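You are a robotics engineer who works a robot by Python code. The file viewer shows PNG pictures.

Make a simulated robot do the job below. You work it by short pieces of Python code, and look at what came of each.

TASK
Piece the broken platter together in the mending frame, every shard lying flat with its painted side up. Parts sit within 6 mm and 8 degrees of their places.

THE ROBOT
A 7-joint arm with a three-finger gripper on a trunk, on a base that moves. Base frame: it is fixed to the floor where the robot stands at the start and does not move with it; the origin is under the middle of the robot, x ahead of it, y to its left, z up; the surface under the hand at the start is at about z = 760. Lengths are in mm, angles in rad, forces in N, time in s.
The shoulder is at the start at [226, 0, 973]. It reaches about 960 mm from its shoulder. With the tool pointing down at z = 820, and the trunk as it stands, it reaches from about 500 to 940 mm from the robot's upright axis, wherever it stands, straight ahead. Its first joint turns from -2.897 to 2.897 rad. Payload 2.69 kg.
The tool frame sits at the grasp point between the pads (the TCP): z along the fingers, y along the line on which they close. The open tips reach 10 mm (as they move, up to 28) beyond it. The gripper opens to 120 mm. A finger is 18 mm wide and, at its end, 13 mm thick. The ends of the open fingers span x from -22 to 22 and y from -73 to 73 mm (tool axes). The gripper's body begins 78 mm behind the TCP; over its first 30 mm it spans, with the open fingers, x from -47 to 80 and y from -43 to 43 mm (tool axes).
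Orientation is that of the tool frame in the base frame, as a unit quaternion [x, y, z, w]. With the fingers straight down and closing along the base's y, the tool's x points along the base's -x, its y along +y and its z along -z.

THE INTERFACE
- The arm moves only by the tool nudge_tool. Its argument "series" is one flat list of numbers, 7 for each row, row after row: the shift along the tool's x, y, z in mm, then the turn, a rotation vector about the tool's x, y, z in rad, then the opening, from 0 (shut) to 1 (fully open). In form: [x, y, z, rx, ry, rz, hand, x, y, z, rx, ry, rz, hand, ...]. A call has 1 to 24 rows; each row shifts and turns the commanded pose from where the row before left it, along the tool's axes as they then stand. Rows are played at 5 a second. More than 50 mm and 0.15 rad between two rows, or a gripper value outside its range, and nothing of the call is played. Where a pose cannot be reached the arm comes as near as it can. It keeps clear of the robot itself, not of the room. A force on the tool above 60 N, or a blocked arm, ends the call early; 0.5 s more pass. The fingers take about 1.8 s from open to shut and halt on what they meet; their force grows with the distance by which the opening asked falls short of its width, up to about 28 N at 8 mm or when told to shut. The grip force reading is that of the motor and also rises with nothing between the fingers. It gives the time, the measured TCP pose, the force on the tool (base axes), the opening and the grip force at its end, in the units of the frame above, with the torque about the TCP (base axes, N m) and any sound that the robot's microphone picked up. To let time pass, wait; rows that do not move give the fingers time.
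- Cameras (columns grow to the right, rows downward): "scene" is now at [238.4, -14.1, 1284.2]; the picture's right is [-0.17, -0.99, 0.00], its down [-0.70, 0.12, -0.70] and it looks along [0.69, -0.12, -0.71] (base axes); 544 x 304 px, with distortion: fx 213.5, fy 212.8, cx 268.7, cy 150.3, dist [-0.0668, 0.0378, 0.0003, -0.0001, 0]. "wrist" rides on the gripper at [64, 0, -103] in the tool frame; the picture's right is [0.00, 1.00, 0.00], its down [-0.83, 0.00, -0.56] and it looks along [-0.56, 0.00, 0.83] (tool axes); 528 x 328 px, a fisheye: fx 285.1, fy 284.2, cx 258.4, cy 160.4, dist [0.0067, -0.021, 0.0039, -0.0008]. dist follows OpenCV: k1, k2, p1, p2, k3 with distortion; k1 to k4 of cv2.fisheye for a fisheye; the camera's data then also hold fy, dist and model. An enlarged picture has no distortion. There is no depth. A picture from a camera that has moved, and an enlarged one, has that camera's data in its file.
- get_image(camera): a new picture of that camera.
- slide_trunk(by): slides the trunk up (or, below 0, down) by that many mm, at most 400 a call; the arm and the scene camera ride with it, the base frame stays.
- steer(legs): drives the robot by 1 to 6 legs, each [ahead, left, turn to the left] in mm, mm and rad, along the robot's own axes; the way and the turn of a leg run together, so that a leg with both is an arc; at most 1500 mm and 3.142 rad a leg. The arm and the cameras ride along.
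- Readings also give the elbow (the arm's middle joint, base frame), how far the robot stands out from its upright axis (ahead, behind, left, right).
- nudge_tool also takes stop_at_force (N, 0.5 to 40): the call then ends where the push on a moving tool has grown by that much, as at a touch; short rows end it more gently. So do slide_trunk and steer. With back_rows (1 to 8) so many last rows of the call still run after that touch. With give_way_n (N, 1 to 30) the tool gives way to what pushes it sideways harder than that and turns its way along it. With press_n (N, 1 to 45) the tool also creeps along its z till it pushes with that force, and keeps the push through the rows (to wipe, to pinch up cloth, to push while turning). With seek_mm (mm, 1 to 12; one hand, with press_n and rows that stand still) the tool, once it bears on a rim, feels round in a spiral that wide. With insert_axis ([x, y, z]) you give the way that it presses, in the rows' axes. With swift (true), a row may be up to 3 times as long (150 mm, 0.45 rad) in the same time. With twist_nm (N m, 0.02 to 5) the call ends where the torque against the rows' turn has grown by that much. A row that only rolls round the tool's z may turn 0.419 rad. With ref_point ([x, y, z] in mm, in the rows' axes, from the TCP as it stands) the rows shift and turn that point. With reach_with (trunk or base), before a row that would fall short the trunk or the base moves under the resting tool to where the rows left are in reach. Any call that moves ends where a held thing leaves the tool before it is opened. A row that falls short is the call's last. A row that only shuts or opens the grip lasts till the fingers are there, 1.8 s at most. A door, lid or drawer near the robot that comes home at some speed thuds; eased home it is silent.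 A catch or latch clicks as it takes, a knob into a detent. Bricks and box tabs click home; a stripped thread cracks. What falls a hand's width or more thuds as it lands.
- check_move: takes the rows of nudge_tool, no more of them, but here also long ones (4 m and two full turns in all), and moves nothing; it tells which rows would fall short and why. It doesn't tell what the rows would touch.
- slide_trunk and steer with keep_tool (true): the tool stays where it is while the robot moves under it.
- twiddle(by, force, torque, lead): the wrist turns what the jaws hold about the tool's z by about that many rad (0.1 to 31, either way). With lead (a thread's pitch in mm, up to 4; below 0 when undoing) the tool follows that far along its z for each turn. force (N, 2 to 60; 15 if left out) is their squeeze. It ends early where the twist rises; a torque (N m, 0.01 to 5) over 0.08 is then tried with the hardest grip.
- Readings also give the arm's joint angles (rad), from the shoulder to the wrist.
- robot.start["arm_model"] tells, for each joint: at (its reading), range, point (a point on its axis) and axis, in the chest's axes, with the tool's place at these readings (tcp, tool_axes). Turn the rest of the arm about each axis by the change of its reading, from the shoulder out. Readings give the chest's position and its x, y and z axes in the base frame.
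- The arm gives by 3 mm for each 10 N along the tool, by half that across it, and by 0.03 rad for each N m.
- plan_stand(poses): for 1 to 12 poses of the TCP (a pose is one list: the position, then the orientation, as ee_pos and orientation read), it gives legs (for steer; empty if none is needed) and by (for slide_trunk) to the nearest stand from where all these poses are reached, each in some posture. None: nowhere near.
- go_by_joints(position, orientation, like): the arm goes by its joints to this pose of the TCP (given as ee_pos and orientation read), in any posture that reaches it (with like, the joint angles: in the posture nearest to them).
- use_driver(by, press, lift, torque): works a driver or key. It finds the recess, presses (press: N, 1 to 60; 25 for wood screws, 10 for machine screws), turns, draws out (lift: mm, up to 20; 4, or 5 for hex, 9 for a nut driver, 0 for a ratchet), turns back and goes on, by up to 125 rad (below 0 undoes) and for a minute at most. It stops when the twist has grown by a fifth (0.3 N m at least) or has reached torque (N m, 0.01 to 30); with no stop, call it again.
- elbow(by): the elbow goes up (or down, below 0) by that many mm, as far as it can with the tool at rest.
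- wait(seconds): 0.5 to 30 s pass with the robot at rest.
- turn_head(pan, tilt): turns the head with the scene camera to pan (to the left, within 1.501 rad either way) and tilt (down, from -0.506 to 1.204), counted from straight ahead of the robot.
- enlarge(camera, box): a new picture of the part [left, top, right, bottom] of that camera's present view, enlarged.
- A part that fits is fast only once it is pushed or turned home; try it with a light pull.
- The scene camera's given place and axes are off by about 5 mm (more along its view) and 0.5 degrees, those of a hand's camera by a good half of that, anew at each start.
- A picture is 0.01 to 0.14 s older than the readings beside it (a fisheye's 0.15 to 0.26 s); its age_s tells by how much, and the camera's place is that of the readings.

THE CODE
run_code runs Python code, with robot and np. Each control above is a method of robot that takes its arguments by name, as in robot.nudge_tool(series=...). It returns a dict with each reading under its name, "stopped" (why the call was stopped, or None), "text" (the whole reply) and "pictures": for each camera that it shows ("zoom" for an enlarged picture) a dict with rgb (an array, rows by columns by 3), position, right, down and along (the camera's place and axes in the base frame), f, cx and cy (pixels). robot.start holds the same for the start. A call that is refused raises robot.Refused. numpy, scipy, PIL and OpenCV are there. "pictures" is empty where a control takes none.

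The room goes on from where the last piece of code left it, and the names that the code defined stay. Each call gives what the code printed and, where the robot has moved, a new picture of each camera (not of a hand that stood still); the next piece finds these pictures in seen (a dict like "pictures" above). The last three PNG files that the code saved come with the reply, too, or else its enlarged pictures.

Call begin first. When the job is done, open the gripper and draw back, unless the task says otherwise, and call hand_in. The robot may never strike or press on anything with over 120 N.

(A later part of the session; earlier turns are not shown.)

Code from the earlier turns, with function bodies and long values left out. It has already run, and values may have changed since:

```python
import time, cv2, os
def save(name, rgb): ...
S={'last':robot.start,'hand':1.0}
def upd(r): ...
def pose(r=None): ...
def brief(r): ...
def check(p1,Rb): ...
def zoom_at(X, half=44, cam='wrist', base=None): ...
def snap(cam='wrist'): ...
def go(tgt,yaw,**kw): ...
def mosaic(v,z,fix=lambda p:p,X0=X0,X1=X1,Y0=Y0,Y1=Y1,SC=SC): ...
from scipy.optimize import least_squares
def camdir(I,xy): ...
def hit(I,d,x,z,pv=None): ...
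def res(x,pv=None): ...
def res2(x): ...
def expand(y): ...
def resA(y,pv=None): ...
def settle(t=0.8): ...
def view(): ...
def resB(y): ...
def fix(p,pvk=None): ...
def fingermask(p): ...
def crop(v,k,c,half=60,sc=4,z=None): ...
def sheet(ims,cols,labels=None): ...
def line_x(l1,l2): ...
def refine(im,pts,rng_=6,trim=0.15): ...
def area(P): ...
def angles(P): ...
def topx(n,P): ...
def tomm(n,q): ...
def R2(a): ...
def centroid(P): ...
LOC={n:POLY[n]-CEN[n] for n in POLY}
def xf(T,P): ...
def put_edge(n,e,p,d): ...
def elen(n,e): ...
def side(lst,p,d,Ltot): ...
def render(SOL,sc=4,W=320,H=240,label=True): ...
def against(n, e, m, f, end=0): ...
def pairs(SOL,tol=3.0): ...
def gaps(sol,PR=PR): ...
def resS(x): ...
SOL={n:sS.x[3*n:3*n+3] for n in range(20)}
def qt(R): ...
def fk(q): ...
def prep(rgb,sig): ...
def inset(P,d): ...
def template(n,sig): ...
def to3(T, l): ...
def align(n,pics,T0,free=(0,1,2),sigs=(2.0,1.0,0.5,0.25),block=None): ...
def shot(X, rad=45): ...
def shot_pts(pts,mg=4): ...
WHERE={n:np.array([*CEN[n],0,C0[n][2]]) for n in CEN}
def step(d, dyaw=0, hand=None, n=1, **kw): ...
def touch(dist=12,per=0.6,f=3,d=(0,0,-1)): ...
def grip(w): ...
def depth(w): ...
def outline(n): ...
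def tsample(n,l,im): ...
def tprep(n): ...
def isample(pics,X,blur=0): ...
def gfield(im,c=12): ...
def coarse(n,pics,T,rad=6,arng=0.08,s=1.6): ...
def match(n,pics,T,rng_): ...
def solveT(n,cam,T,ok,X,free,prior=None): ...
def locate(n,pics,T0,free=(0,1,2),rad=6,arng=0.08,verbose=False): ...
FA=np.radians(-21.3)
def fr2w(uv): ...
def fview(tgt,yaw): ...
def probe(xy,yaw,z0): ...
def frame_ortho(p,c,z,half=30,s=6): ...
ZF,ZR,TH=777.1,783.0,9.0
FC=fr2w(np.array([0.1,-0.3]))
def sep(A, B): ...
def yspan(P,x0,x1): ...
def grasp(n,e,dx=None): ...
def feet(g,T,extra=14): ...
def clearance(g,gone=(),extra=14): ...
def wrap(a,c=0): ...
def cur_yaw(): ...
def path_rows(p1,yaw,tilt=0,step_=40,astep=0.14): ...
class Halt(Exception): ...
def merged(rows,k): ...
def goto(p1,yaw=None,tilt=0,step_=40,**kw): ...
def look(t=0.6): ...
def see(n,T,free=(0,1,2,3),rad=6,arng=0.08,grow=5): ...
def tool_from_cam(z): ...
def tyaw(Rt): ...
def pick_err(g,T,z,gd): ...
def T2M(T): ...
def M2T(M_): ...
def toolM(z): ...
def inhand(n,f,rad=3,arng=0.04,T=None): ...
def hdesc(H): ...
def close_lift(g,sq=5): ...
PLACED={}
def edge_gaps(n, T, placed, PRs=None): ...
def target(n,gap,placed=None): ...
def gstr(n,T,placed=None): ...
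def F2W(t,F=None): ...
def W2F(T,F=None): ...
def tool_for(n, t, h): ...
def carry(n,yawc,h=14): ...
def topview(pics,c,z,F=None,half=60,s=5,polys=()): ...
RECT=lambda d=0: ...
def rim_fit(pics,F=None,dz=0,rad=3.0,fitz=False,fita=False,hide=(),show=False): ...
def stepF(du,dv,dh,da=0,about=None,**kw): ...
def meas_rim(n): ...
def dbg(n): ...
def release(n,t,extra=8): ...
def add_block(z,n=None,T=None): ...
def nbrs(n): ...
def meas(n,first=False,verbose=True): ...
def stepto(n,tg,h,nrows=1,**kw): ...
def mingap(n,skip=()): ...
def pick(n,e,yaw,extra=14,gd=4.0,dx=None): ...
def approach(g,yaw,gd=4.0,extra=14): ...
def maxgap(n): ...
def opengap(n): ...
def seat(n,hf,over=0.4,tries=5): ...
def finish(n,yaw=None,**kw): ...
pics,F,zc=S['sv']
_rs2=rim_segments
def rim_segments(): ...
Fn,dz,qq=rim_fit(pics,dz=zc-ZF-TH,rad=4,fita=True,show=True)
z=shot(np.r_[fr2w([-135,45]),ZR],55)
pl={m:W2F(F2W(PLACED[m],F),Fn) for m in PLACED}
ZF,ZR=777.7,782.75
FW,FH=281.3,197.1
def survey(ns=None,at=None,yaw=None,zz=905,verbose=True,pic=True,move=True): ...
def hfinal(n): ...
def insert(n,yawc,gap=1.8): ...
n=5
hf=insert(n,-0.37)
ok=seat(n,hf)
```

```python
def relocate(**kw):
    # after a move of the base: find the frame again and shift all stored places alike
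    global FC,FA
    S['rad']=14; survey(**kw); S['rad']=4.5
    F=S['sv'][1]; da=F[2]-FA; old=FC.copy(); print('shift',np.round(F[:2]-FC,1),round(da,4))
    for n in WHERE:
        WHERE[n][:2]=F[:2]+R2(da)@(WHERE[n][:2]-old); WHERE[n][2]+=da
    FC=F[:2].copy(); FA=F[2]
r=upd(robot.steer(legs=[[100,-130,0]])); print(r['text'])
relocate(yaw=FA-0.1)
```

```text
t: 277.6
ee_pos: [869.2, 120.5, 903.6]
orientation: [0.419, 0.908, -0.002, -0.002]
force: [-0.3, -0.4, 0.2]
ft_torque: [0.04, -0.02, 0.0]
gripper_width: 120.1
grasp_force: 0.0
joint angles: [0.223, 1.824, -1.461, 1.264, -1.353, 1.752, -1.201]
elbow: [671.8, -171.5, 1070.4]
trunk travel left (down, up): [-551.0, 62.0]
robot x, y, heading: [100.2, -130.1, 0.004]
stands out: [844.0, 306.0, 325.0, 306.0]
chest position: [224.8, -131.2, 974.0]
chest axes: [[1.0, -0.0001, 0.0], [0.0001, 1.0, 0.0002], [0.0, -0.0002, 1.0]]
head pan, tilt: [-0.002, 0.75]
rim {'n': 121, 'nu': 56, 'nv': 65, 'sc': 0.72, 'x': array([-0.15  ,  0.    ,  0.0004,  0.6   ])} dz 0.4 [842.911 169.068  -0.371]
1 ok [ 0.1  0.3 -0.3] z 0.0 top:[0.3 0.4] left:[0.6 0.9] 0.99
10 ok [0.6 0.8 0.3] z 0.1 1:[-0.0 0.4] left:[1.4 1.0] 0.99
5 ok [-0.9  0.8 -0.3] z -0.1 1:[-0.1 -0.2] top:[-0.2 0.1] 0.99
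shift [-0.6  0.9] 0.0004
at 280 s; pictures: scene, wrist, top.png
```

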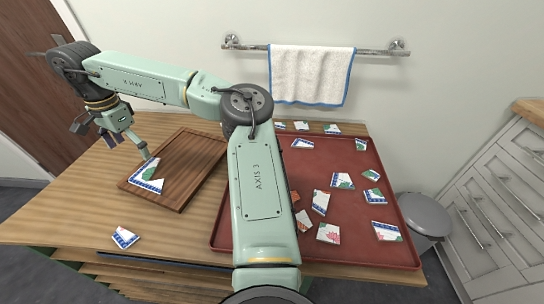

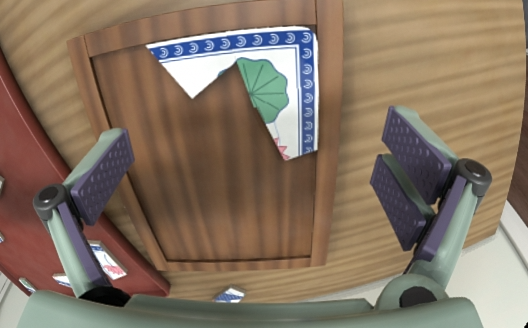

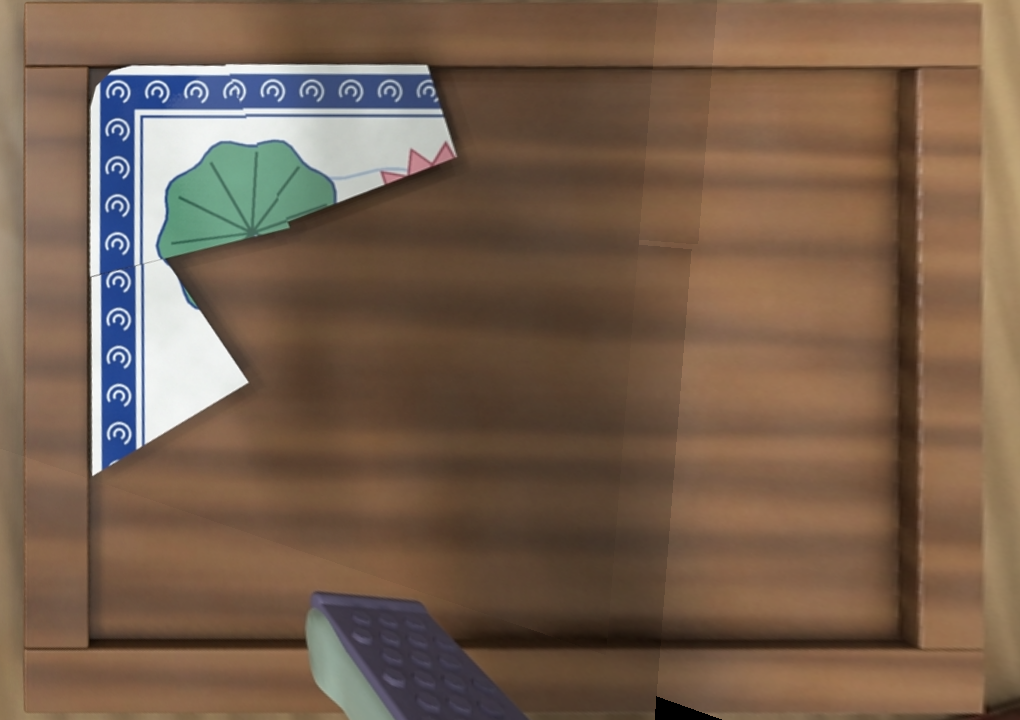

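```python
print(clearance(grasp(12,0),extra=10))
g=pick(12,0,-1.12,extra=10,gd=3.7)
```

```text
(3.5096494701896503, 'tray')
hover [ 783.04 -468.62   -0.    775.7 ] 1.0 [ -0.7   0.4 -22. ] -0.0
low 1.0 [ 0.4 -0.7 -8.8] -0.0
down 1.0 [ 0.1  0.1 -0.1] -0.0
pos [782.8, -472.4, 798.5] F [0.3, -0.7, 0.6] w 45.8 gf 13.6 stop None
closed {'inl': 1.0, 'n': 566, 'cs': 0.81, 'vis': 1.0, 'rms': 0.046} in hand xyz [ 3.   2.8 24.2] depth 3.4 tilt [-0.     0.006] yaw 1.115 w 45.8 gf 13.6
lifted {'inl': 0.96, 'n': 544, 'cs': 0.74, 'vis': 1.0, 'rms': 0.045} in hand xyz [ 3.   2.9 24. ] depth 3.5 tilt [-0.001  0.006] yaw 1.115 w 45.8 gf 13.8 [-0.2, 0.5, 0.3]
at 293 s; pictures: scene, wrist, 756_zoom.png, 760_zoom.png, 765_zoom.png
```

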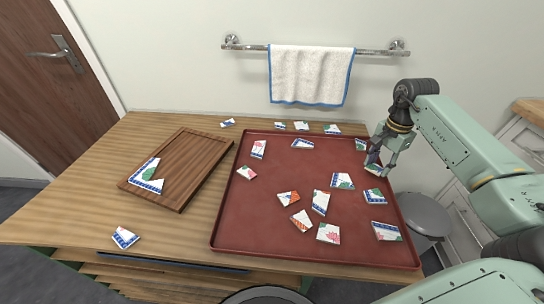

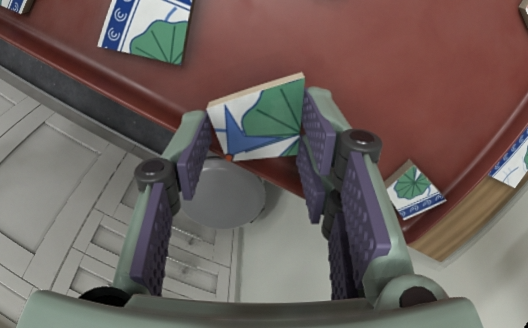

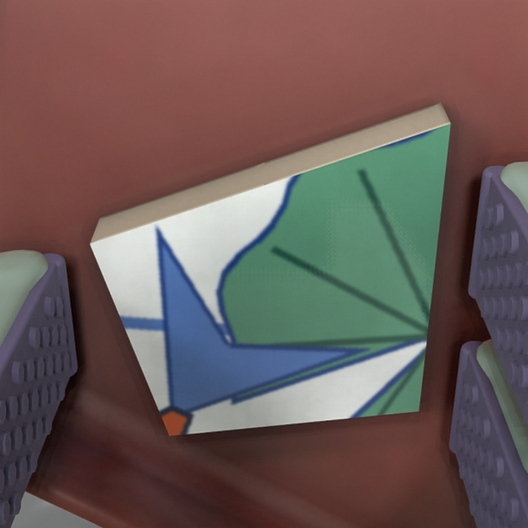

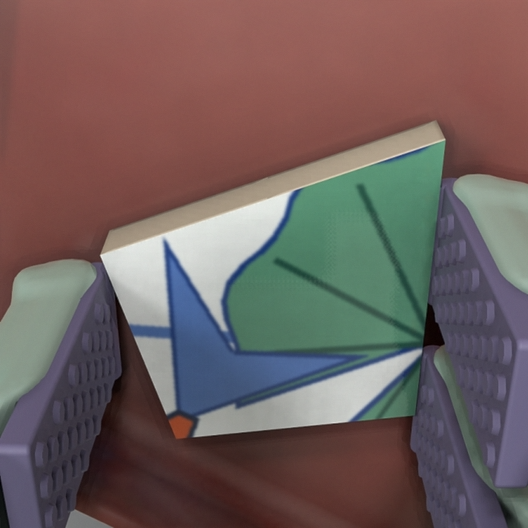

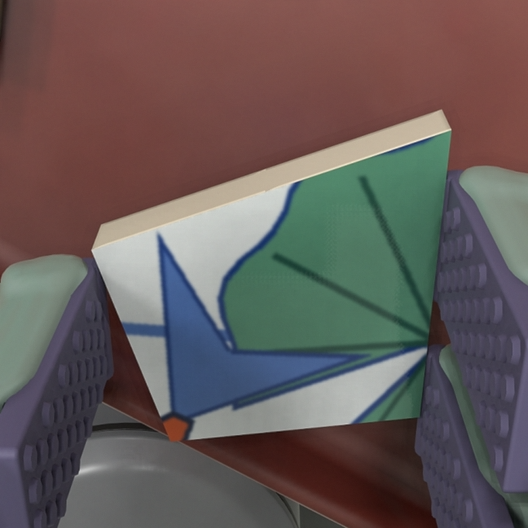

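```python
n=12; hf=insert(n,-0.12); ok=seat(n,hf,over=0.8); print(ok)
if ok: finish(n,yaw=FA)
```

```text
h 14.6 1:[1.7 2.3] 10:[2.1 1.7] da 0.002 | seen {1: 1090, 10: 745} rim None F [-0.8, -0.3, 0.0] dep 3.5 tilt 0.003
h 10.9 1:[1.6 2.1] 10:[2.2 1.8] da 0.001 | seen {1: 1081, 10: 745} rim None F [0.7, 0.6, -0.5] dep 3.5 tilt 0.004
hf 4.3
h 5.0 1:[1.3 1.9] 10:[2.5 2.1] da 0.002 | seen {1: 1066, 10: 704} rim None F [0.8, 0.7, 0.4] dep 3.5 tilt 0.004
h 4.6 1:[-0.4 0.0] 10:[0.3 -0.3] da -0.001 | seen {1: 985, 10: 703} rim None F [0.5, -1.2, -0.7] dep 3.5 tilt 0.004
True
released: 0 []
rim {'n': 117, 'nu': 55, 'nv': 62, 'sc': 0.73, 'x': array([ 0.1   ,  0.2   , -0.0004,  0.2   ])} dz -0.0 [841.799 169.155  -0.372]
1 ok [-0.1  0.2 -0.1] z 0.1 top:[0.4 0.4] left:[0.6 0.6] 0.98
10 ok [0.1 0.3 0.3] z 0.0 1:[0.4 0.7] left:[1.0 0.6] 0.99
5 ok [-1.   0.7 -0.2] z -0.1 1:[-0.0 -0.2] top:[0.0 0.2] 0.99
12 ok [-0.   0.1  0.2] z -0.0 1:[0.3 0.8] 10:[0.5 0.1] 0.99
at 309 s; pictures: scene, wrist, top.png
```

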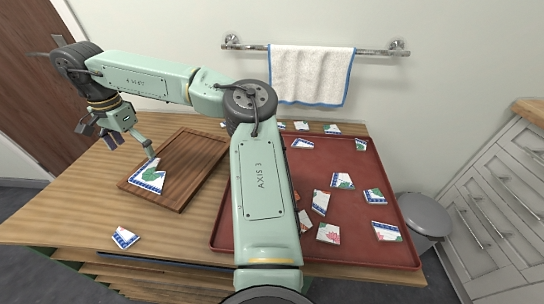

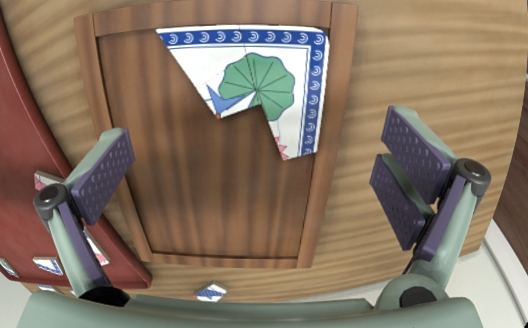

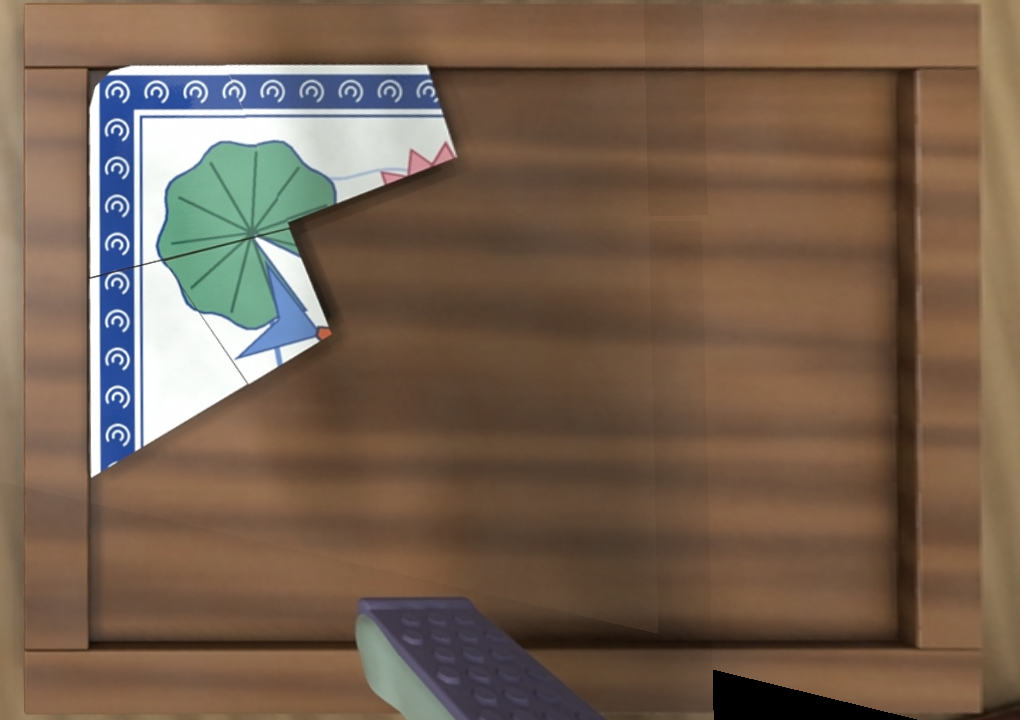

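```python
n=9; g=pick(9,0,-2.38,gd=3.7); hf=insert(n,0.0); ok=seat(n,hf,over=0.8); print(ok)
if ok: finish(n,yaw=FA)
```

```text
hover [795.68 -62.62  -0.   774.76] 0.94 [  1.7  -1.1 -22.7] -0.002
low 0.94 [-0.4  0.5 -7.6] -0.002
down 0.94 [ 0.4  0.1 -0.2] -0.002
pos [796.8, -61.3, 799.0] F [-0.5, 0.1, 0.6] w 35.6 gf 15.4 stop None
closed {'inl': 0.93, 'n': 548, 'cs': 0.74, 'vis': 1.0, 'rms': 0.062} in hand xyz [ 0.5  1.2 24.2] depth 3.8 tilt [-0.004 -0.   ] yaw 2.373 w 35.6 gf 15.4
lifted {'inl': 0.91, 'n': 538, 'cs': 0.7, 'vis': 1.0, 'rms': 0.061} in hand xyz [ 0.5  1.2 24.2] depth 3.7 tilt [-0.002 -0.002] yaw 2.373 w 35.6 gf 16.6 [-1.2, 0.8, -0.5]
h 14.2 5:[1.3 1.6] 12:[1.1 1.3] da -0.002 | seen {1: 1248, 10: 97, 5: 312, 12: 565} rim None F [0.4, 0.7, 0.3] dep 3.7 tilt 0.004
h 11.2 5:[2.4 2.7] 12:[1.3 1.5] da -0.002 | seen {1: 1219, 10: 88, 5: 313, 12: 543} rim None F [0.5, 0.3, 0.3] dep 3.8 tilt 0.006
hf 4.6
h 4.9 5:[1.4 1.8] 12:[2.4 2.5] da -0.002 | seen {1: 1197, 10: 81, 5: 300, 12: 542} rim None F [0.2, 0.2, 0.3] dep 3.7 tilt 0.006
h 4.0 5:[-0.1 0.0] 12:[-0.4 -0.1] da -0.004 | seen {1: 1286, 10: 103, 5: 247, 12: 517} rim None F [1.7, -1.6, -0.5] dep 3.8 tilt 0.004
True
released: 0 []
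rim {'n': 115, 'nu': 55, 'nv': 60, 'sc': 0.72, 'x': array([-0.05  , -0.1   , -0.0004,  0.5   ])} dz 0.6 [843.612 167.949  -0.372]
1 ok [-0.   0.3 -0.3] z 0.1 top:[0.3 0.3] left:[0.6 0.7] 0.97
10 ok [0.  0.4 0.1] z 0.0 1:[0.4 0.7] left:[0.7 0.6] 0.93
5 ok [-0.9  0.8 -0.2] z 0.0 1:[-0.0 -0.1] top:[-0.1 0.1] 0.98
12 ok [-0.4  0.1 -0.4] z -0.1 1:[0.4 0.6] 10:[0.3 -0.3] 0.95
9 ok [-0.9  0.9 -1.2] z -0.1 5:[0.9 0.1] 12:[-0.0 0.5] 0.92
at 337 s; pictures: scene, wrist, top.png
```

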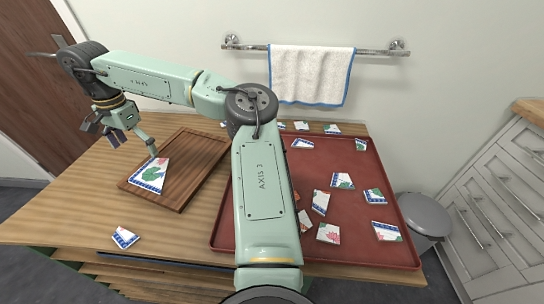

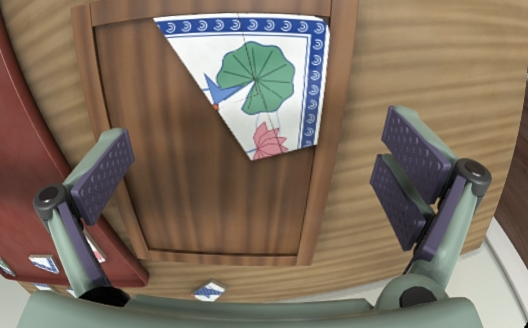

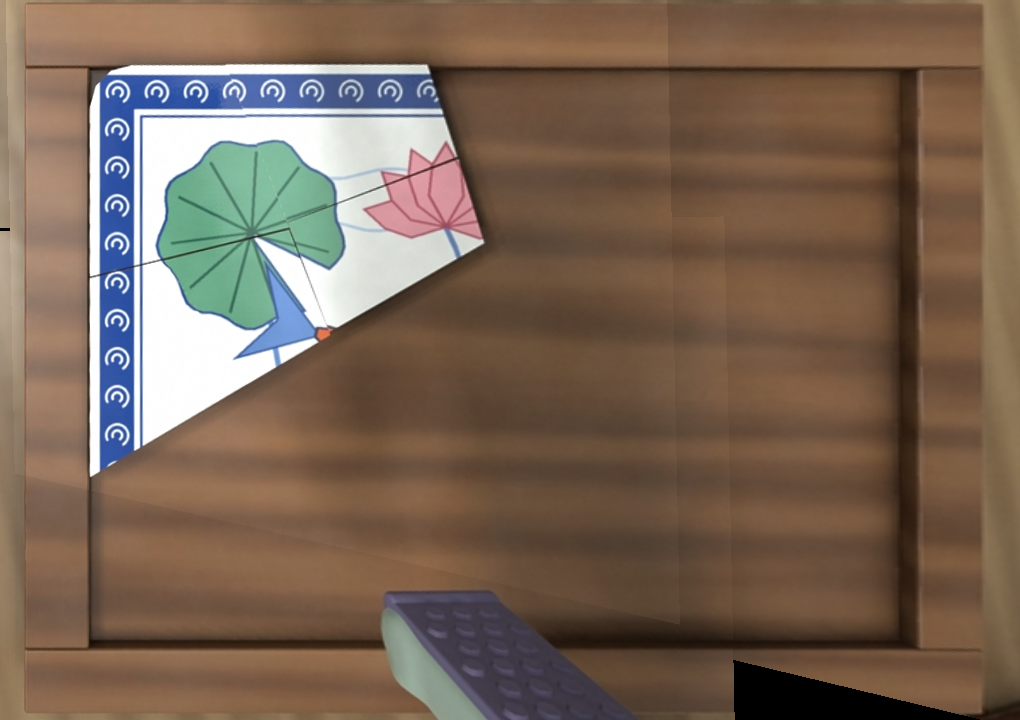

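```python
def loose(n,gap,placed):
    placed={m:t for m,t in placed.items() if m!=n}; T0=target(n,0.1,placed)
    def rr(x):
        T=np.r_[T0[:2]+x,T0[2]]
        return np.r_[np.concatenate([np.minimum(gp-gap,0) for k,gp in edge_gaps(n,T,placed)]),x*0.04]
    return np.r_[T0[:2]+least_squares(rr,np.zeros(2)).x,T0[2]]
def carry(n,yawc,h=15):
    p1,yaw=tool_for(n,loose(n,2.0,PLACED),h); yaw=wrap(yaw,yawc); p=pose()[0]
    goto([p[0],p[1],865]); goto([p1[0],p1[1],865],yaw); goto(p1,step_=25)
def insert(n,yawc,gap=1.8,need=0.8):
    carry(n,yawc); m=meas(n,True)
    for it in range(5):
        stepto(n,loose(n,gap,S['m']['pl']),11.3,nrows=2)
        if mingap(n)>need and S['m']['h']>9.5: break
    else: raise Halt('cannot line up')
    hf=hfinal(n); print('hf',round(hf,1))
    r=stepto(n,loose(n,gap,S['m']['pl']),hf+0.6,nrows=6,stop_at_force=3)
    if S['m']['h']>hf+2.5: raise Halt('did not go down')
    return hf
n=0; print(gstr(0,loose(0,1.8,PLACED)), loose(0,1.8,PLACED)-SOL[0]); print(gstr(0,target(0,0.1)))
g=pick(0,0,-1.97,gd=4.0); hf=insert(n,-1.71)
```

```text
10:[1.9 1.8] bottom:[1.8 1.8] left:[4.2 4.2] [ 3.6472  1.0259 -0.0001]
10:[0.2 0.1] bottom:[1.4 1.4] left:[0.1 0.1]
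hover [575.96 238.17   0.   771.2 ] 1.0 [  2.9   1.4 -21.4] -0.002
low 1.0 [ 0.5 -0.4 -8.6] -0.002
down 1.0 [-0.  -0.3 -0.4] 0.007
pos [575.6, 239.0, 793.8] F [0.3, -1.2, -0.1] w 38.6 gf 13.5 stop None
closed {'inl': 0.99, 'n': 1009, 'cs': 0.84, 'vis': 1.0, 'rms': 0.055} in hand xyz [-0.2  2.1 24.4] depth 3.5 tilt [-0.     0.004] yaw 1.976 w 38.6 gf 13.5
lifted {'inl': 0.98, 'n': 993, 'cs': 0.8, 'vis': 1.0, 'rms': 0.057} in hand xyz [-0.3  2.2 24.3] depth 3.6 tilt [0.001 0.003] yaw 1.976 w 38.6 gf 13.6 [0.6, 0.4, -1.0]
h 15.0 10:[1.8 1.6] bottom:[1.8 1.7] left:[4.1 3.8] da 0.005 | seen {10: 621, 12: 397} rim (8, 3, [0.2, -0.4]) F [0.3, -0.9, -0.1] dep 3.6 tilt 0.009
h 11.2 10:[1.8 1.9] bottom:[1.7 2.0] left:[3.9 4.3] da -0.005 | seen {10: 626, 12: 408} rim (8, 3, [0.2, -0.3]) F [0.7, 0.6, -0.4] dep 3.5 tilt 0.009
hf 0.8
h 1.2 10:[0.9 0.7] bottom:[2.3 2.2] left:[3.1 2.9] da 0.004 | seen {10: 596, 12: 421} rim (8, 3, [-0.0, -0.4]) F [-0.1, 0.0, 0.8] dep 3.5 tilt 0.008
at 356 s; pictures: scene, wrist, 905_zoom.png, 909_zoom.png, 910_zoom.png
```

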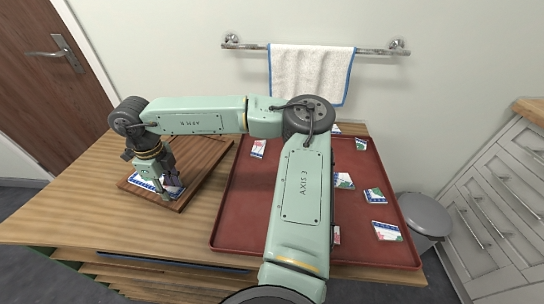

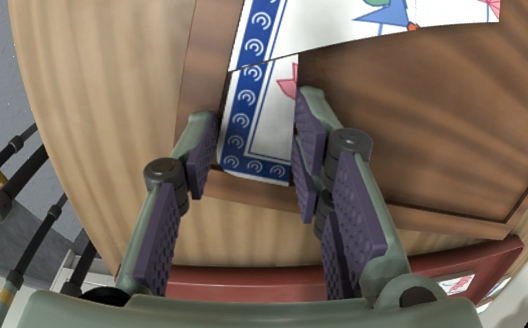

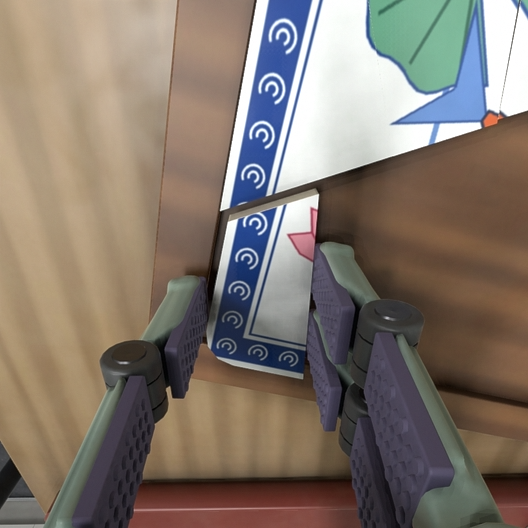

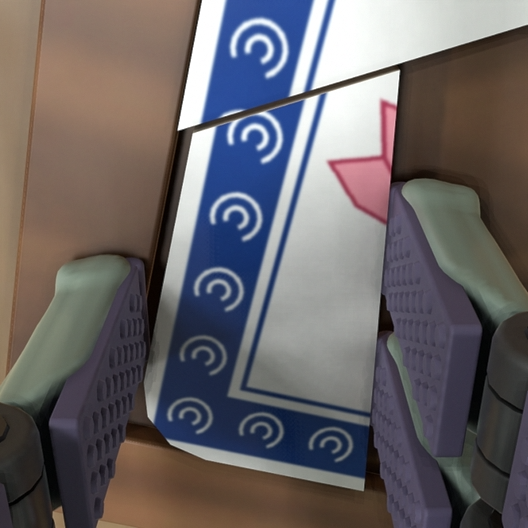

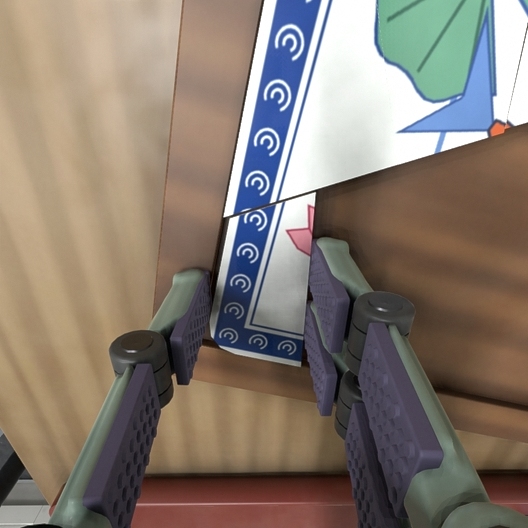

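```python
def inward(n,placed):
    # shift that closes the gaps to the earlier neighbours and walls by 1 mm
    placed={m:t for m,t in placed.items() if m!=n}; T0=SOL[n]
    f=lambda x: np.concatenate([gp for k,gp in edge_gaps(n,np.r_[T0[:2]+x,T0[2]],placed) if k not in('bottom','right')])
    J=np.c_[f(np.array([1.,0]))-f(np.zeros(2)),f(np.array([0,1.]))-f(np.zeros(2))]
    return np.linalg.lstsq(J,-np.ones(len(J)),rcond=None)[0]
def seat(n,hf,over=0.6,tries=5):
    for it in range(tries+1):
        m=S['m']; Fh=np.hypot(*S['last']['force'][:2]); og=opengap(n)
        if it and og<(0.45 if Fh<2 else 0.75) and -0.6<m['h']-hf<0.9 and Fh<7: return True
        if it==tries: break
        tg=target(n,0.1,m['pl']); tg[:2]+=inward(n,m['pl'])*((over+0.1) if Fh<7 else -0.5)
        stepto(n,tg,hf,nrows=2 if np.linalg.norm((tg-m['t'])[:2])>2.2 else 1)
    return False
ok=seat(n,hf,over=0.6); print(ok)
if ok: finish(n,yaw=FA,at=fr2w([-115,0]))
```

```text
h 0.9 10:[0.4 0.2] bottom:[1.5 1.5] left:[0.5 0.4] da 0.002 | seen {10: 592, 12: 413} rim (8, 2, [0.2, -0.3]) F [1.5, -1.6, 0.1] dep 3.5 tilt 0.006
True
released: 0 []
rim {'n': 114, 'nu': 56, 'nv': 58, 'sc': 0.71, 'x': array([-0.2   , -0.1   , -0.0036,  0.3   ])} dz 0.2 [841.441 169.149  -0.375]
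1 ok [-0.1  0.1 -0.2] z 0.2 top:[0.5 0.5] left:[0.6 0.7] 0.99
10 ok [0.1 0.1 0.1] z 0.1 1:[0.4 0.7] left:[0.8 0.6] 0.96
5 ok [-1.   0.7 -0.2] z -0.1 1:[-0.1 -0.1] top:[0.1 0.2] 0.99
12 ok [-0.3 -0.2 -0.3] z 0.0 1:[0.5 0.6] 10:[0.3 -0.3] 0.94
9 ok [-0.9  0.8 -1.1] z -0.3 5:[0.9 0.1] 12:[-0.0 0.5] 0.92
0 ok [0.2 0.3 0. ] z -0.0 10:[0.4 0.3] bottom:[1.1 1.1] left:[0.7 0.7] 1.0
at 363 s; pictures: scene, wrist, top.png
```

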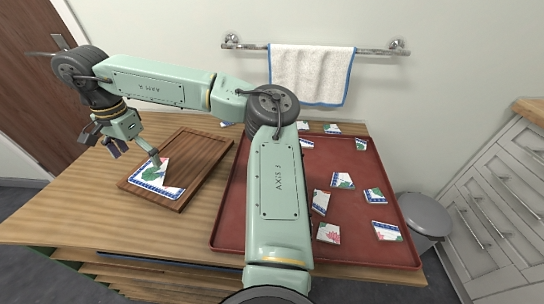

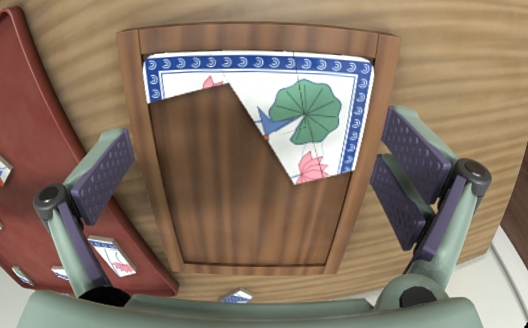

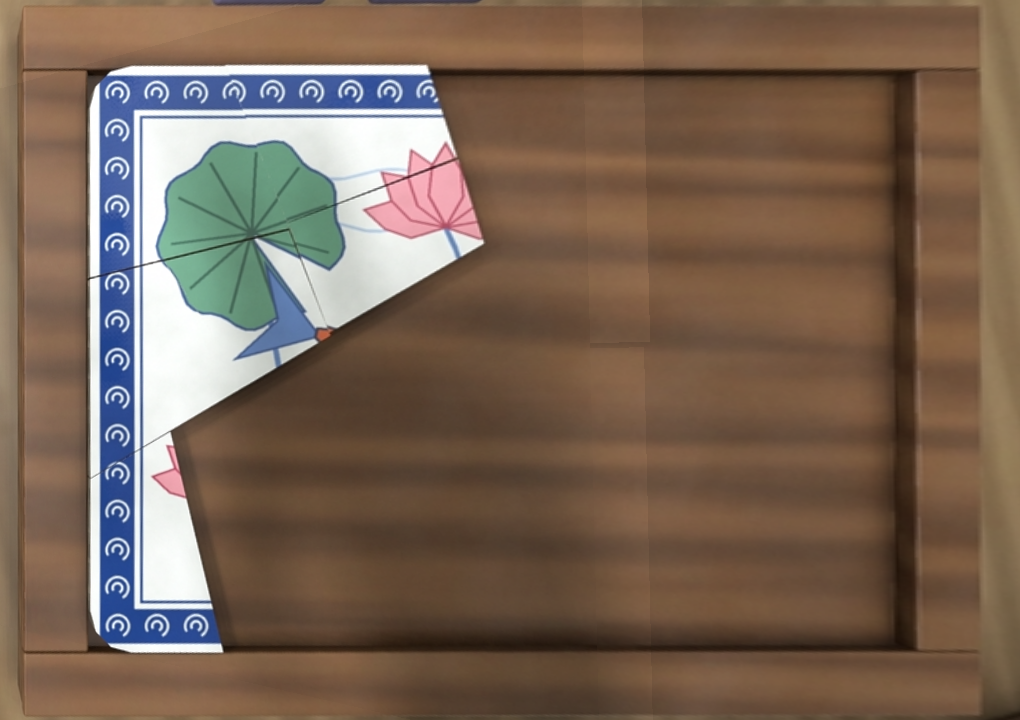

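```python
n=13; g=pick(13,1,-3.29,gd=3.4); hf=insert(n,-1.70); ok=seat(n,hf,over=0.8); print(ok)
if ok: finish(n,yaw=FA,at=fr2w([-105,0]))
```

```text
hover [911.85 -98.35   0.   776.05] 0.99 [  2.7  -4.7 -23.7] -0.002
low 0.98 [-1.1  0.9 -7.9] -0.002
down 1.0 [-0.9  0.1  0.3] 0.006
pos [914.5, -96.3, 798.8] F [0.4, 0.3, 0.4] w 42.4 gf 13.9 stop None
closed {'inl': 1.0, 'n': 1441, 'cs': 0.9, 'vis': 1.0, 'rms': 0.045} in hand xyz [-0.9  1.2 24.2] depth 3.6 tilt [ 0.003 -0.003] yaw -2.990 w 42.4 gf 13.9
lifted {'inl': 0.99, 'n': 1434, 'cs': 0.89, 'vis': 1.0, 'rms': 0.046} in hand xyz [-0.9  1.2 24.2] depth 3.5 tilt [ 0.003 -0.002] yaw -2.990 w 42.4 gf 14.4 [0.1, -0.8, -0.1]
h 15.7 0:[5.8 5.7] 10:[2.7 2.7] 12:[2.8 2.7] bottom:[1.3 1.4] da -0.002 | seen {10: 463, 12: 448, 0: 539} rim (15, 2, [0.2, -0.4]) F [1.1, 0.3, -0.7] dep 3.6 tilt 0.008
h 11.2 0:[4.4 4.4] 10:[2.4 2.4] 12:[2.5 2.4] bottom:[1.7 1.8] da -0.001 | seen {10: 459, 12: 448, 0: 515} rim (14, 4, [0.2, -0.8]) F [-0.2, 0.5, -1.1] dep 3.6 tilt 0.008
hf 4.4
h 4.8 0:[2.8 2.7] 10:[1.0 1.0] 12:[1.1 1.1] bottom:[2.2 2.3] da -0.001 | seen {10: 435, 12: 454, 0: 439} rim (14, 4, [0.2, -0.8]) F [0.0, -0.4, -0.6] dep 3.6 tilt 0.009
h 4.5 0:[-0.2 -0.2] 10:[-0.0 0.1] 12:[0.1 0.1] bottom:[2.0 2.1] da -0.001 | seen {10: 405, 12: 454, 0: 390} rim (14, 4, [0.2, -1.0]) F [2.2, -0.8, -0.7] dep 3.6 tilt 0.012
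True
released: 0 []
rim {'n': 115, 'nu': 56, 'nv': 59, 'sc': 0.65, 'x': array([-0.25  ,  0.1   , -0.0024,  0.7   ])} dz -0.1 [842.714 166.525  -0.374]
1 ok [-0.   0.2 -0.2] z 0.0 top:[0.4 0.4] left:[0.6 0.7] 0.98
10 ok [0.  0.9 0. ] z 0.1 1:[-0.2 0.0] left:[0.7 0.6] 0.92
5 ok [-0.9  0.8 -0.2] z -0.1 1:[-0.0 -0.1] top:[-0.0 0.1] 0.99
12 ok [-0.3  0.5 -0.4] z 0.0 1:[-0.1 0.1] 10:[0.3 -0.3] 0.91
9 ok [-0.8  0.9 -1.1] z 0.0 5:[0.9 0.1] 12:[-0.1 0.4] 0.91
0 ok [0.1 0.5 0. ] z -0.1 10:[1.0 0.8] bottom:[1.3 1.3] left:[0.6 0.6] 0.98
13 ok [-0.4  1.   0.1] z -0.1 0:[0.1 0.2] 10:[-0.0 0.2] 12:[0.0 0.1] bottom:[1.8 1.7] 0.98
at 393 s; pictures: scene, wrist, top.png
```

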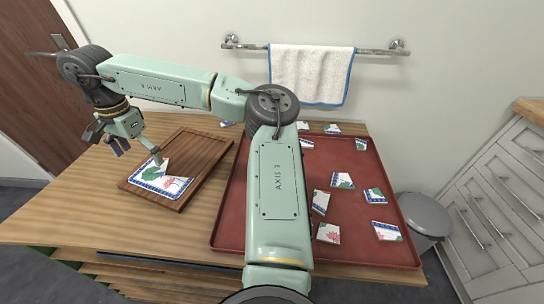

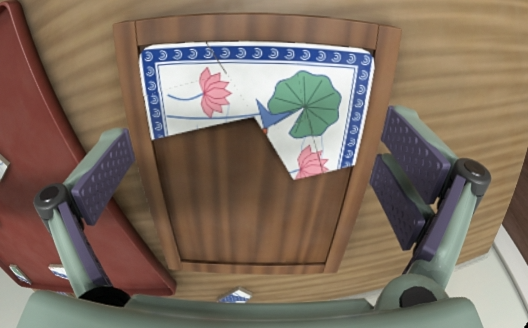

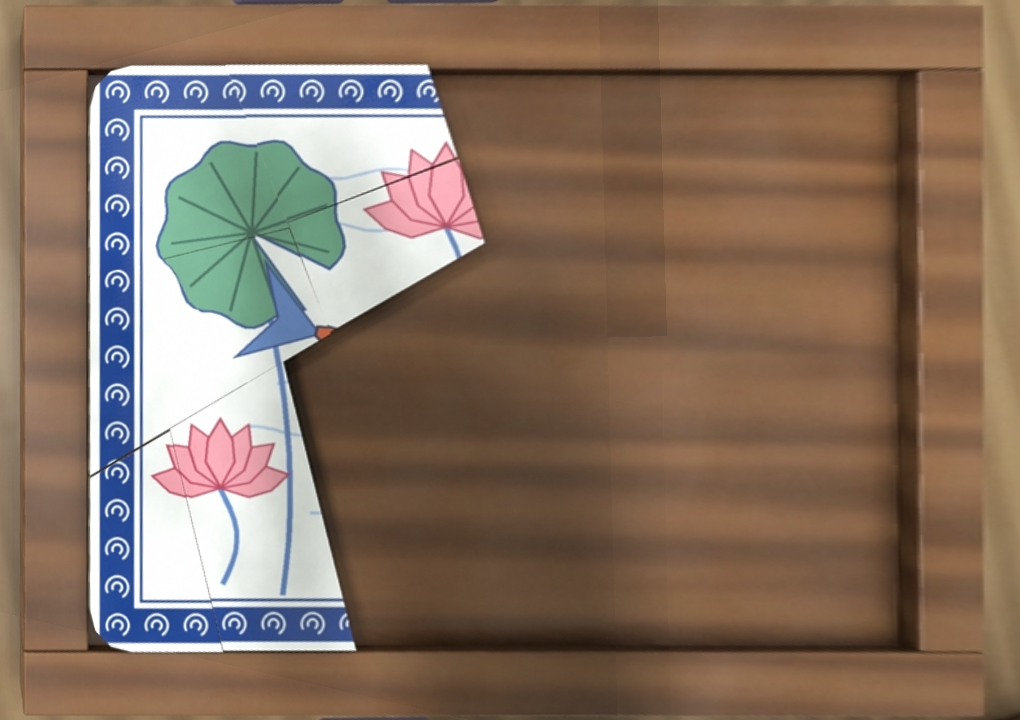

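```python
n=2; print(clearance(grasp(2,0),extra=10)); g=pick(2,0,-1.05,extra=10,gd=3.7); hf=insert(n,-3.07); ok=seat(n,hf,over=0.8); print(ok)
if ok: finish(n,yaw=FA,at=fr2w([-100,0]))
```

```text
(np.float64(3.612537457327543), 3)
hover [ 624.85 -221.85    0.    774.57] 0.99 [ -0.   -1.3 -22.1] 0.003
low 0.99 [ 0.7 -0.3 -7.9] 0.003
down 0.99 [ 0.   0.  -0.6] -0.007
down 0.99 [0.1 0.  0.5] 0.003
pos [622.8, -222.2, 797.6] F [-0.1, -0.6, -0.2] w 53.1 gf 13.7 stop None
closed {'inl': 0.98, 'n': 581, 'cs': 0.74, 'vis': 1.0, 'rms': 0.069} in hand xyz [-0.   2.6 23. ] depth 4.0 tilt [0.004 0.   ] yaw 1.046 w 53.1 gf 13.7
lifted {'inl': 0.97, 'n': 571, 'cs': 0.67, 'vis': 1.0, 'rms': 0.064} in hand xyz [-0.   2.6 23. ] depth 4.0 tilt [0.004 0.   ] yaw 1.046 w 53.1 gf 13.5 [0.7, 1.1, -0.7]
h 14.0 13:[0.9 0.6] 12:[-0.9 -1.1] 9:[0.3 -0.2] da 0.012 | seen {10: 284, 9: 509, 0: 798, 13: 493} rim None F [-0.4, 0.3, 0.3] dep 4.1 tilt 0.009
h 11.6 13:[2.1 1.9] 12:[2.5 2.2] 9:[3.6 3.1] da 0.012 | seen {10: 248, 12: 76, 9: 530, 0: 846, 13: 555} rim None F [0.3, 0.0, 0.2] dep 4.0 tilt 0.011
hf 4.8
h 6.3 13:[1.8 2.0] 12:[2.0 2.0] 9:[3.3 3.0] da 0.003 | seen {10: 248, 9: 532, 0: 811, 13: 593} rim None F [0.6, -0.3, -1.4] dep 3.9 tilt 0.007
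h 4.6 13:[0.3 0.1] 12:[-0.3 -0.4] 9:[1.1 0.7] da 0.008 | seen {10: 249, 9: 528, 0: 776, 13: 548} rim None F [1.2, -3.3, 0.6] dep 4.0 tilt 0.006
True
released: 0 []
rim {'n': 114, 'nu': 56, 'nv': 58, 'sc': 0.7, 'x': array([ 0.   , -0.15 , -0.002,  0.4  ])} dz 0.3 [842.027 168.675  -0.373]
1 ok [ 0.   0.5 -0.2] z 0.3 top:[0.1 0.1] left:[0.7 0.8] 0.98
10 ok [0.1 0.8 0. ] z 0.4 1:[0.2 0.4] left:[0.8 0.7] 0.91
5 ok [-0.8  0.8 -0.2] z -0.0 1:[-0.1 -0.1] top:[-0.0 0.1] 0.99
12 ok [-0.6  0.9 -0.3] z -0.0 1:[-0.3 -0.1] 10:[0.3 -0.3] 0.95
9 ok [-0.9  1.1 -1. ] z -0.3 5:[0.5 -0.0] 12:[0.1 0.5] 0.93
0 ok [0.1 0.4 0.1] z 0.2 10:[1.0 0.9] bottom:[1.2 1.2] left:[0.7 0.7] 0.95
13 ok [-0.5  0.9  0.1] z 0.0 0:[-0.1 -0.1] 10:[-0.1 0.1] 12:[0.6 0.6] bottom:[1.6 1.6] 0.95
2 ok [-0.7  1.1  1.2] z -0.1 13:[0.9 0.1] 12:[0.4 0.1] 9:[1.2 0.6] 0.99
at 424 s; pictures: scene, wrist, top.png
```

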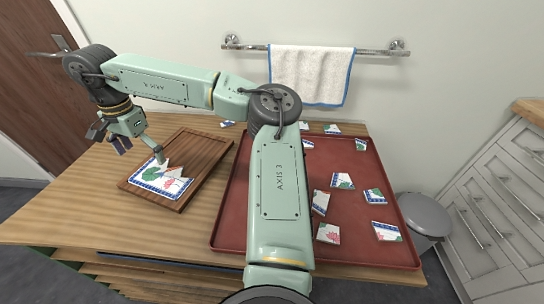

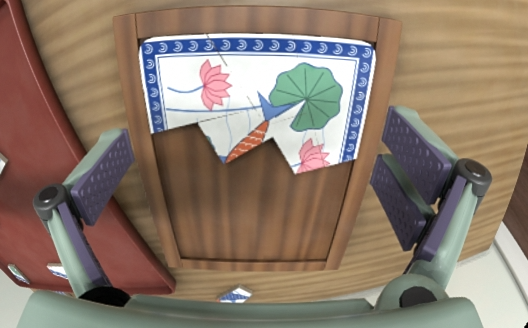

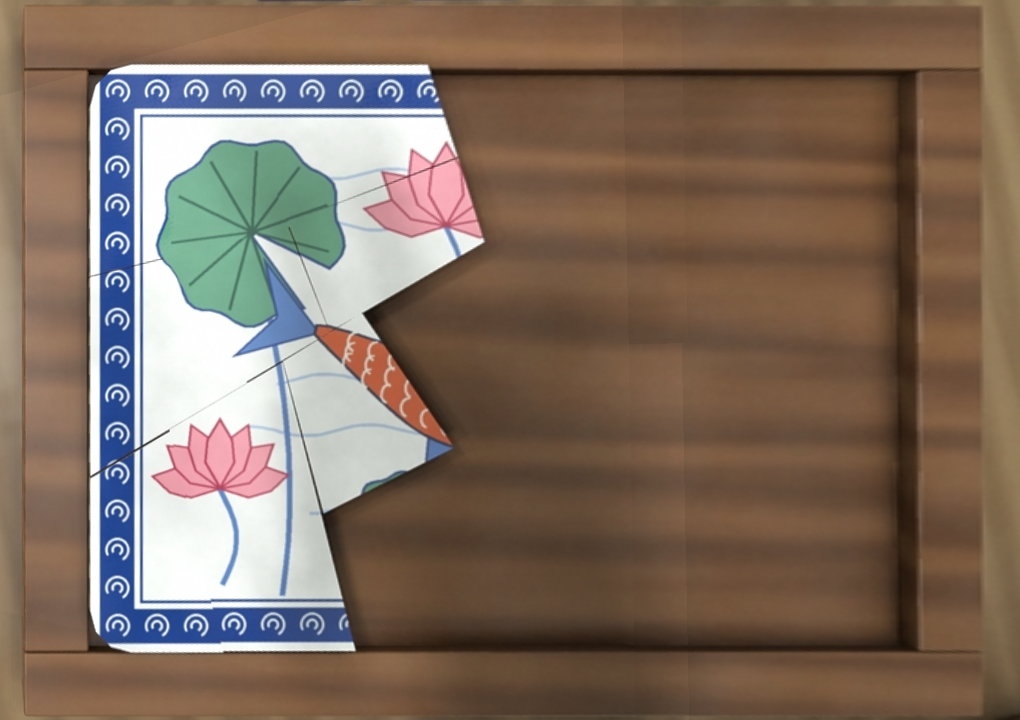

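```python
for dx in(-12,-8,-4,0,4,8):
    g=grasp(15,3,dx); print(dx,{k:round(float(g[k]),1) for k in('w','m','both','on')},clearance(g,extra=9))
n=6; g=pick(6,0,-1.33,gd=3.7); hf=insert(n,-1.63); ok=seat(n,hf,over=0.9); print(ok)
if ok: finish(n,yaw=FA,at=fr2w([-90,0]))
```

```text
-12 {'w': 36.4, 'm': 13.0, 'both': 12.9, 'on': 9.3} (3.7867205334232565, 'tray')
-8 {'w': 37.3, 'm': 13.0, 'both': 16.9, 'on': 13.3} (2.6601859738552935, 'tray')
-4 {'w': 38.2, 'm': 13.0, 'both': 18.0, 'on': 10.8} (1.5335906820371044, 'tray')
0 {'w': 39.1, 'm': 13.0, 'both': 18.0, 'on': 6.8} (0.40705612246914225, 'tray')
4 {'w': 40.0, 'm': 13.0, 'both': 18.0, 'on': 2.8} (-0.7194784370988208, 'tray')
8 {'w': 40.6, 'm': 14.2, 'both': 18.0, 'on': -1.2} (-1.5836253817336017, 'tray')
hover [ 697.7  -192.16    0.    775.09] 1.0 [  1.7  -0.8 -23.1] -0.002
low 1.0 [ 0.5 -1.1 -7.7] -0.002
down 1.0 [-0.1 -0.  -0.3] -0.002
pos [696.3, -191.1, 798.7] F [-0.4, 0.1, -0.1] w 42.4 gf 16.5 stop None
closed {'inl': 0.99, 'n': 720, 'cs': 0.8, 'vis': 1.0, 'rms': 0.067} in hand xyz [-0.2  2.2 24.6] depth 3.1 tilt [-0.003 -0.007] yaw 1.334 w 42.4 gf 16.5
lifted {'inl': 0.97, 'n': 699, 'cs': 0.79, 'vis': 1.0, 'rms': 0.072} in hand xyz [-0.2  2.3 24.5] depth 3.2 tilt [-0.003 -0.007] yaw 1.334 w 42.4 gf 16.1 [0.4, -0.5, -0.7]
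h 14.9 2:[1.6 0.6] 9:[3.5 2.5] da 0.003 | seen {5: 254, 12: 545, 9: 551, 13: 560, 2: 202} rim None F [0.1, -0.7, 0.3] dep 3.3 tilt 0.009
h 11.8 2:[2.6 1.6] 9:[3.7 2.6] da 0.003 | seen {5: 253, 12: 544, 9: 551, 13: 574, 2: 209} rim None F [-1.1, -0.2, -0.9] dep 3.2 tilt 0.010
hf 4.0
h 4.4 2:[3.2 2.2] 9:[3.5 2.5] da 0.002 | seen {5: 267, 12: 544, 9: 538, 13: 587, 2: 211} rim None F [-0.1, 0.4, -0.4] dep 3.2 tilt 0.009
h 3.5 2:[0.1 -0.0] 9:[0.7 -0.1] da 0.003 | seen {5: 309, 12: 534, 9: 504, 13: 449, 2: 153} rim None F [2.3, -0.6, 0.3] dep 3.3 tilt 0.010
True
released: 0 []
rim {'n': 115, 'nu': 56, 'nv': 59, 'sc': 0.73, 'x': array([ 0.25, -0.2 ,  0.  ,  0.5 ])} dz -0.5 [843.465 169.119  -0.371]
1 ok [-0.1  0.7 -0.3] z 0.1 top:[-0.1 -0.0] left:[0.5 0.6] 0.98
10 ok [-0.1  1.  -0. ] z 0.2 1:[0.1 0.4] left:[0.5 0.5] 0.91
5 ok [-1.   0.9 -0.2] z 0.0 1:[-0.1 -0.1] top:[-0.2 0.0] 0.96
12 ok [-0.8  1.1 -0.4] z -0.2 1:[-0.3 -0.1] 10:[0.3 -0.3] 0.96
9 ok [-1.   1.5 -0.5] z -0.1 5:[-0.0 -0.1] 12:[0.4 0.5] 0.88
0 ok [-0.1  0.6  0. ] z 0.0 10:[1.0 0.8] bottom:[1.4 1.5] left:[0.4 0.4] 0.95
13 ok [-0.8  1.1  0.1] z -0.1 0:[-0.1 -0.1] 10:[-0.1 0.1] 12:[0.5 0.5] bottom:[1.8 1.8] 0.93
2 ok [-1.4  1.   0.3] z -0.1 13:[-0.1 -0.2] 12:[0.2 0.1] 9:[1.1 0.9] 0.91
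6 ok [-1.8  1.   0.4] z 0.2 2:[0.1 0.2] 9:[0.9 0.1] 0.94
at 451 s; pictures: scene, wrist, top.png
```

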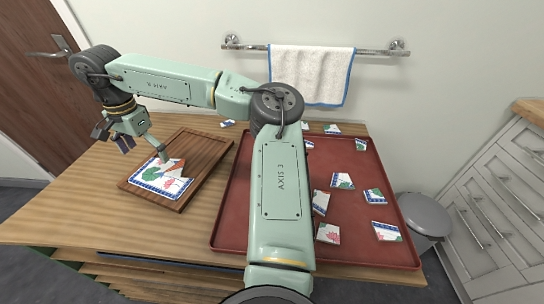

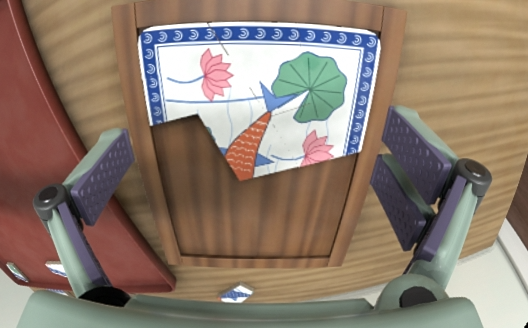

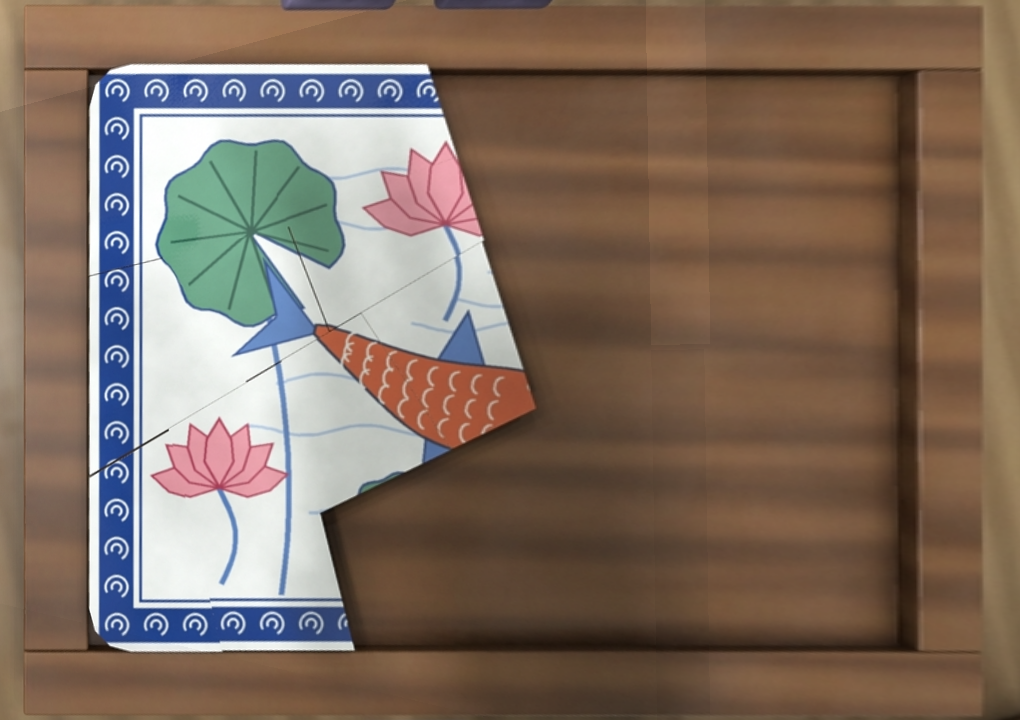

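```python
goto([*fr2w([-60,0]),930],FA); settle()
sc2=snap('scene')
zA=robot.enlarge(camera='scene',box=[210,20,420,150])['pictures']['zoom']
print({k:(v if k!='rgb' else v.shape) for k,v in zA.items()})
save('a.png',cv2.resize(zA['rgb'],None,fx=2,fy=2,interpolation=cv2.INTER_CUBIC))
print(S['last']['robot x, y, heading'])
r=upd(robot.steer(legs=[[0,-190,0]])); settle(); print(r['robot x, y, heading'])
zB=robot.enlarge(camera='scene',box=[150,20,360,150])['pictures']['zoom']
save('b.png',cv2.resize(zB['rgb'],None,fx=2,fy=2,interpolation=cv2.INTER_CUBIC))
```

```text
{'position': array([ 341. , -130.5, 1289.2]), 'right': array([-0.0018, -1.    ,  0.    ]), 'down': array([-0.6818,  0.0012, -0.7316]), 'along': array([ 0.7316, -0.0013, -0.6818]), 'f': 487.7, 'cx': 162.4, 'cy': 307.9, 'age_s': 0.039, 'rgb': (307, 544, 3)}
[100.5, -130.5, 0.004]
[96.5, -318.7, 0.0]
at 455 s; pictures: scene, wrist, a.png, b.png
```

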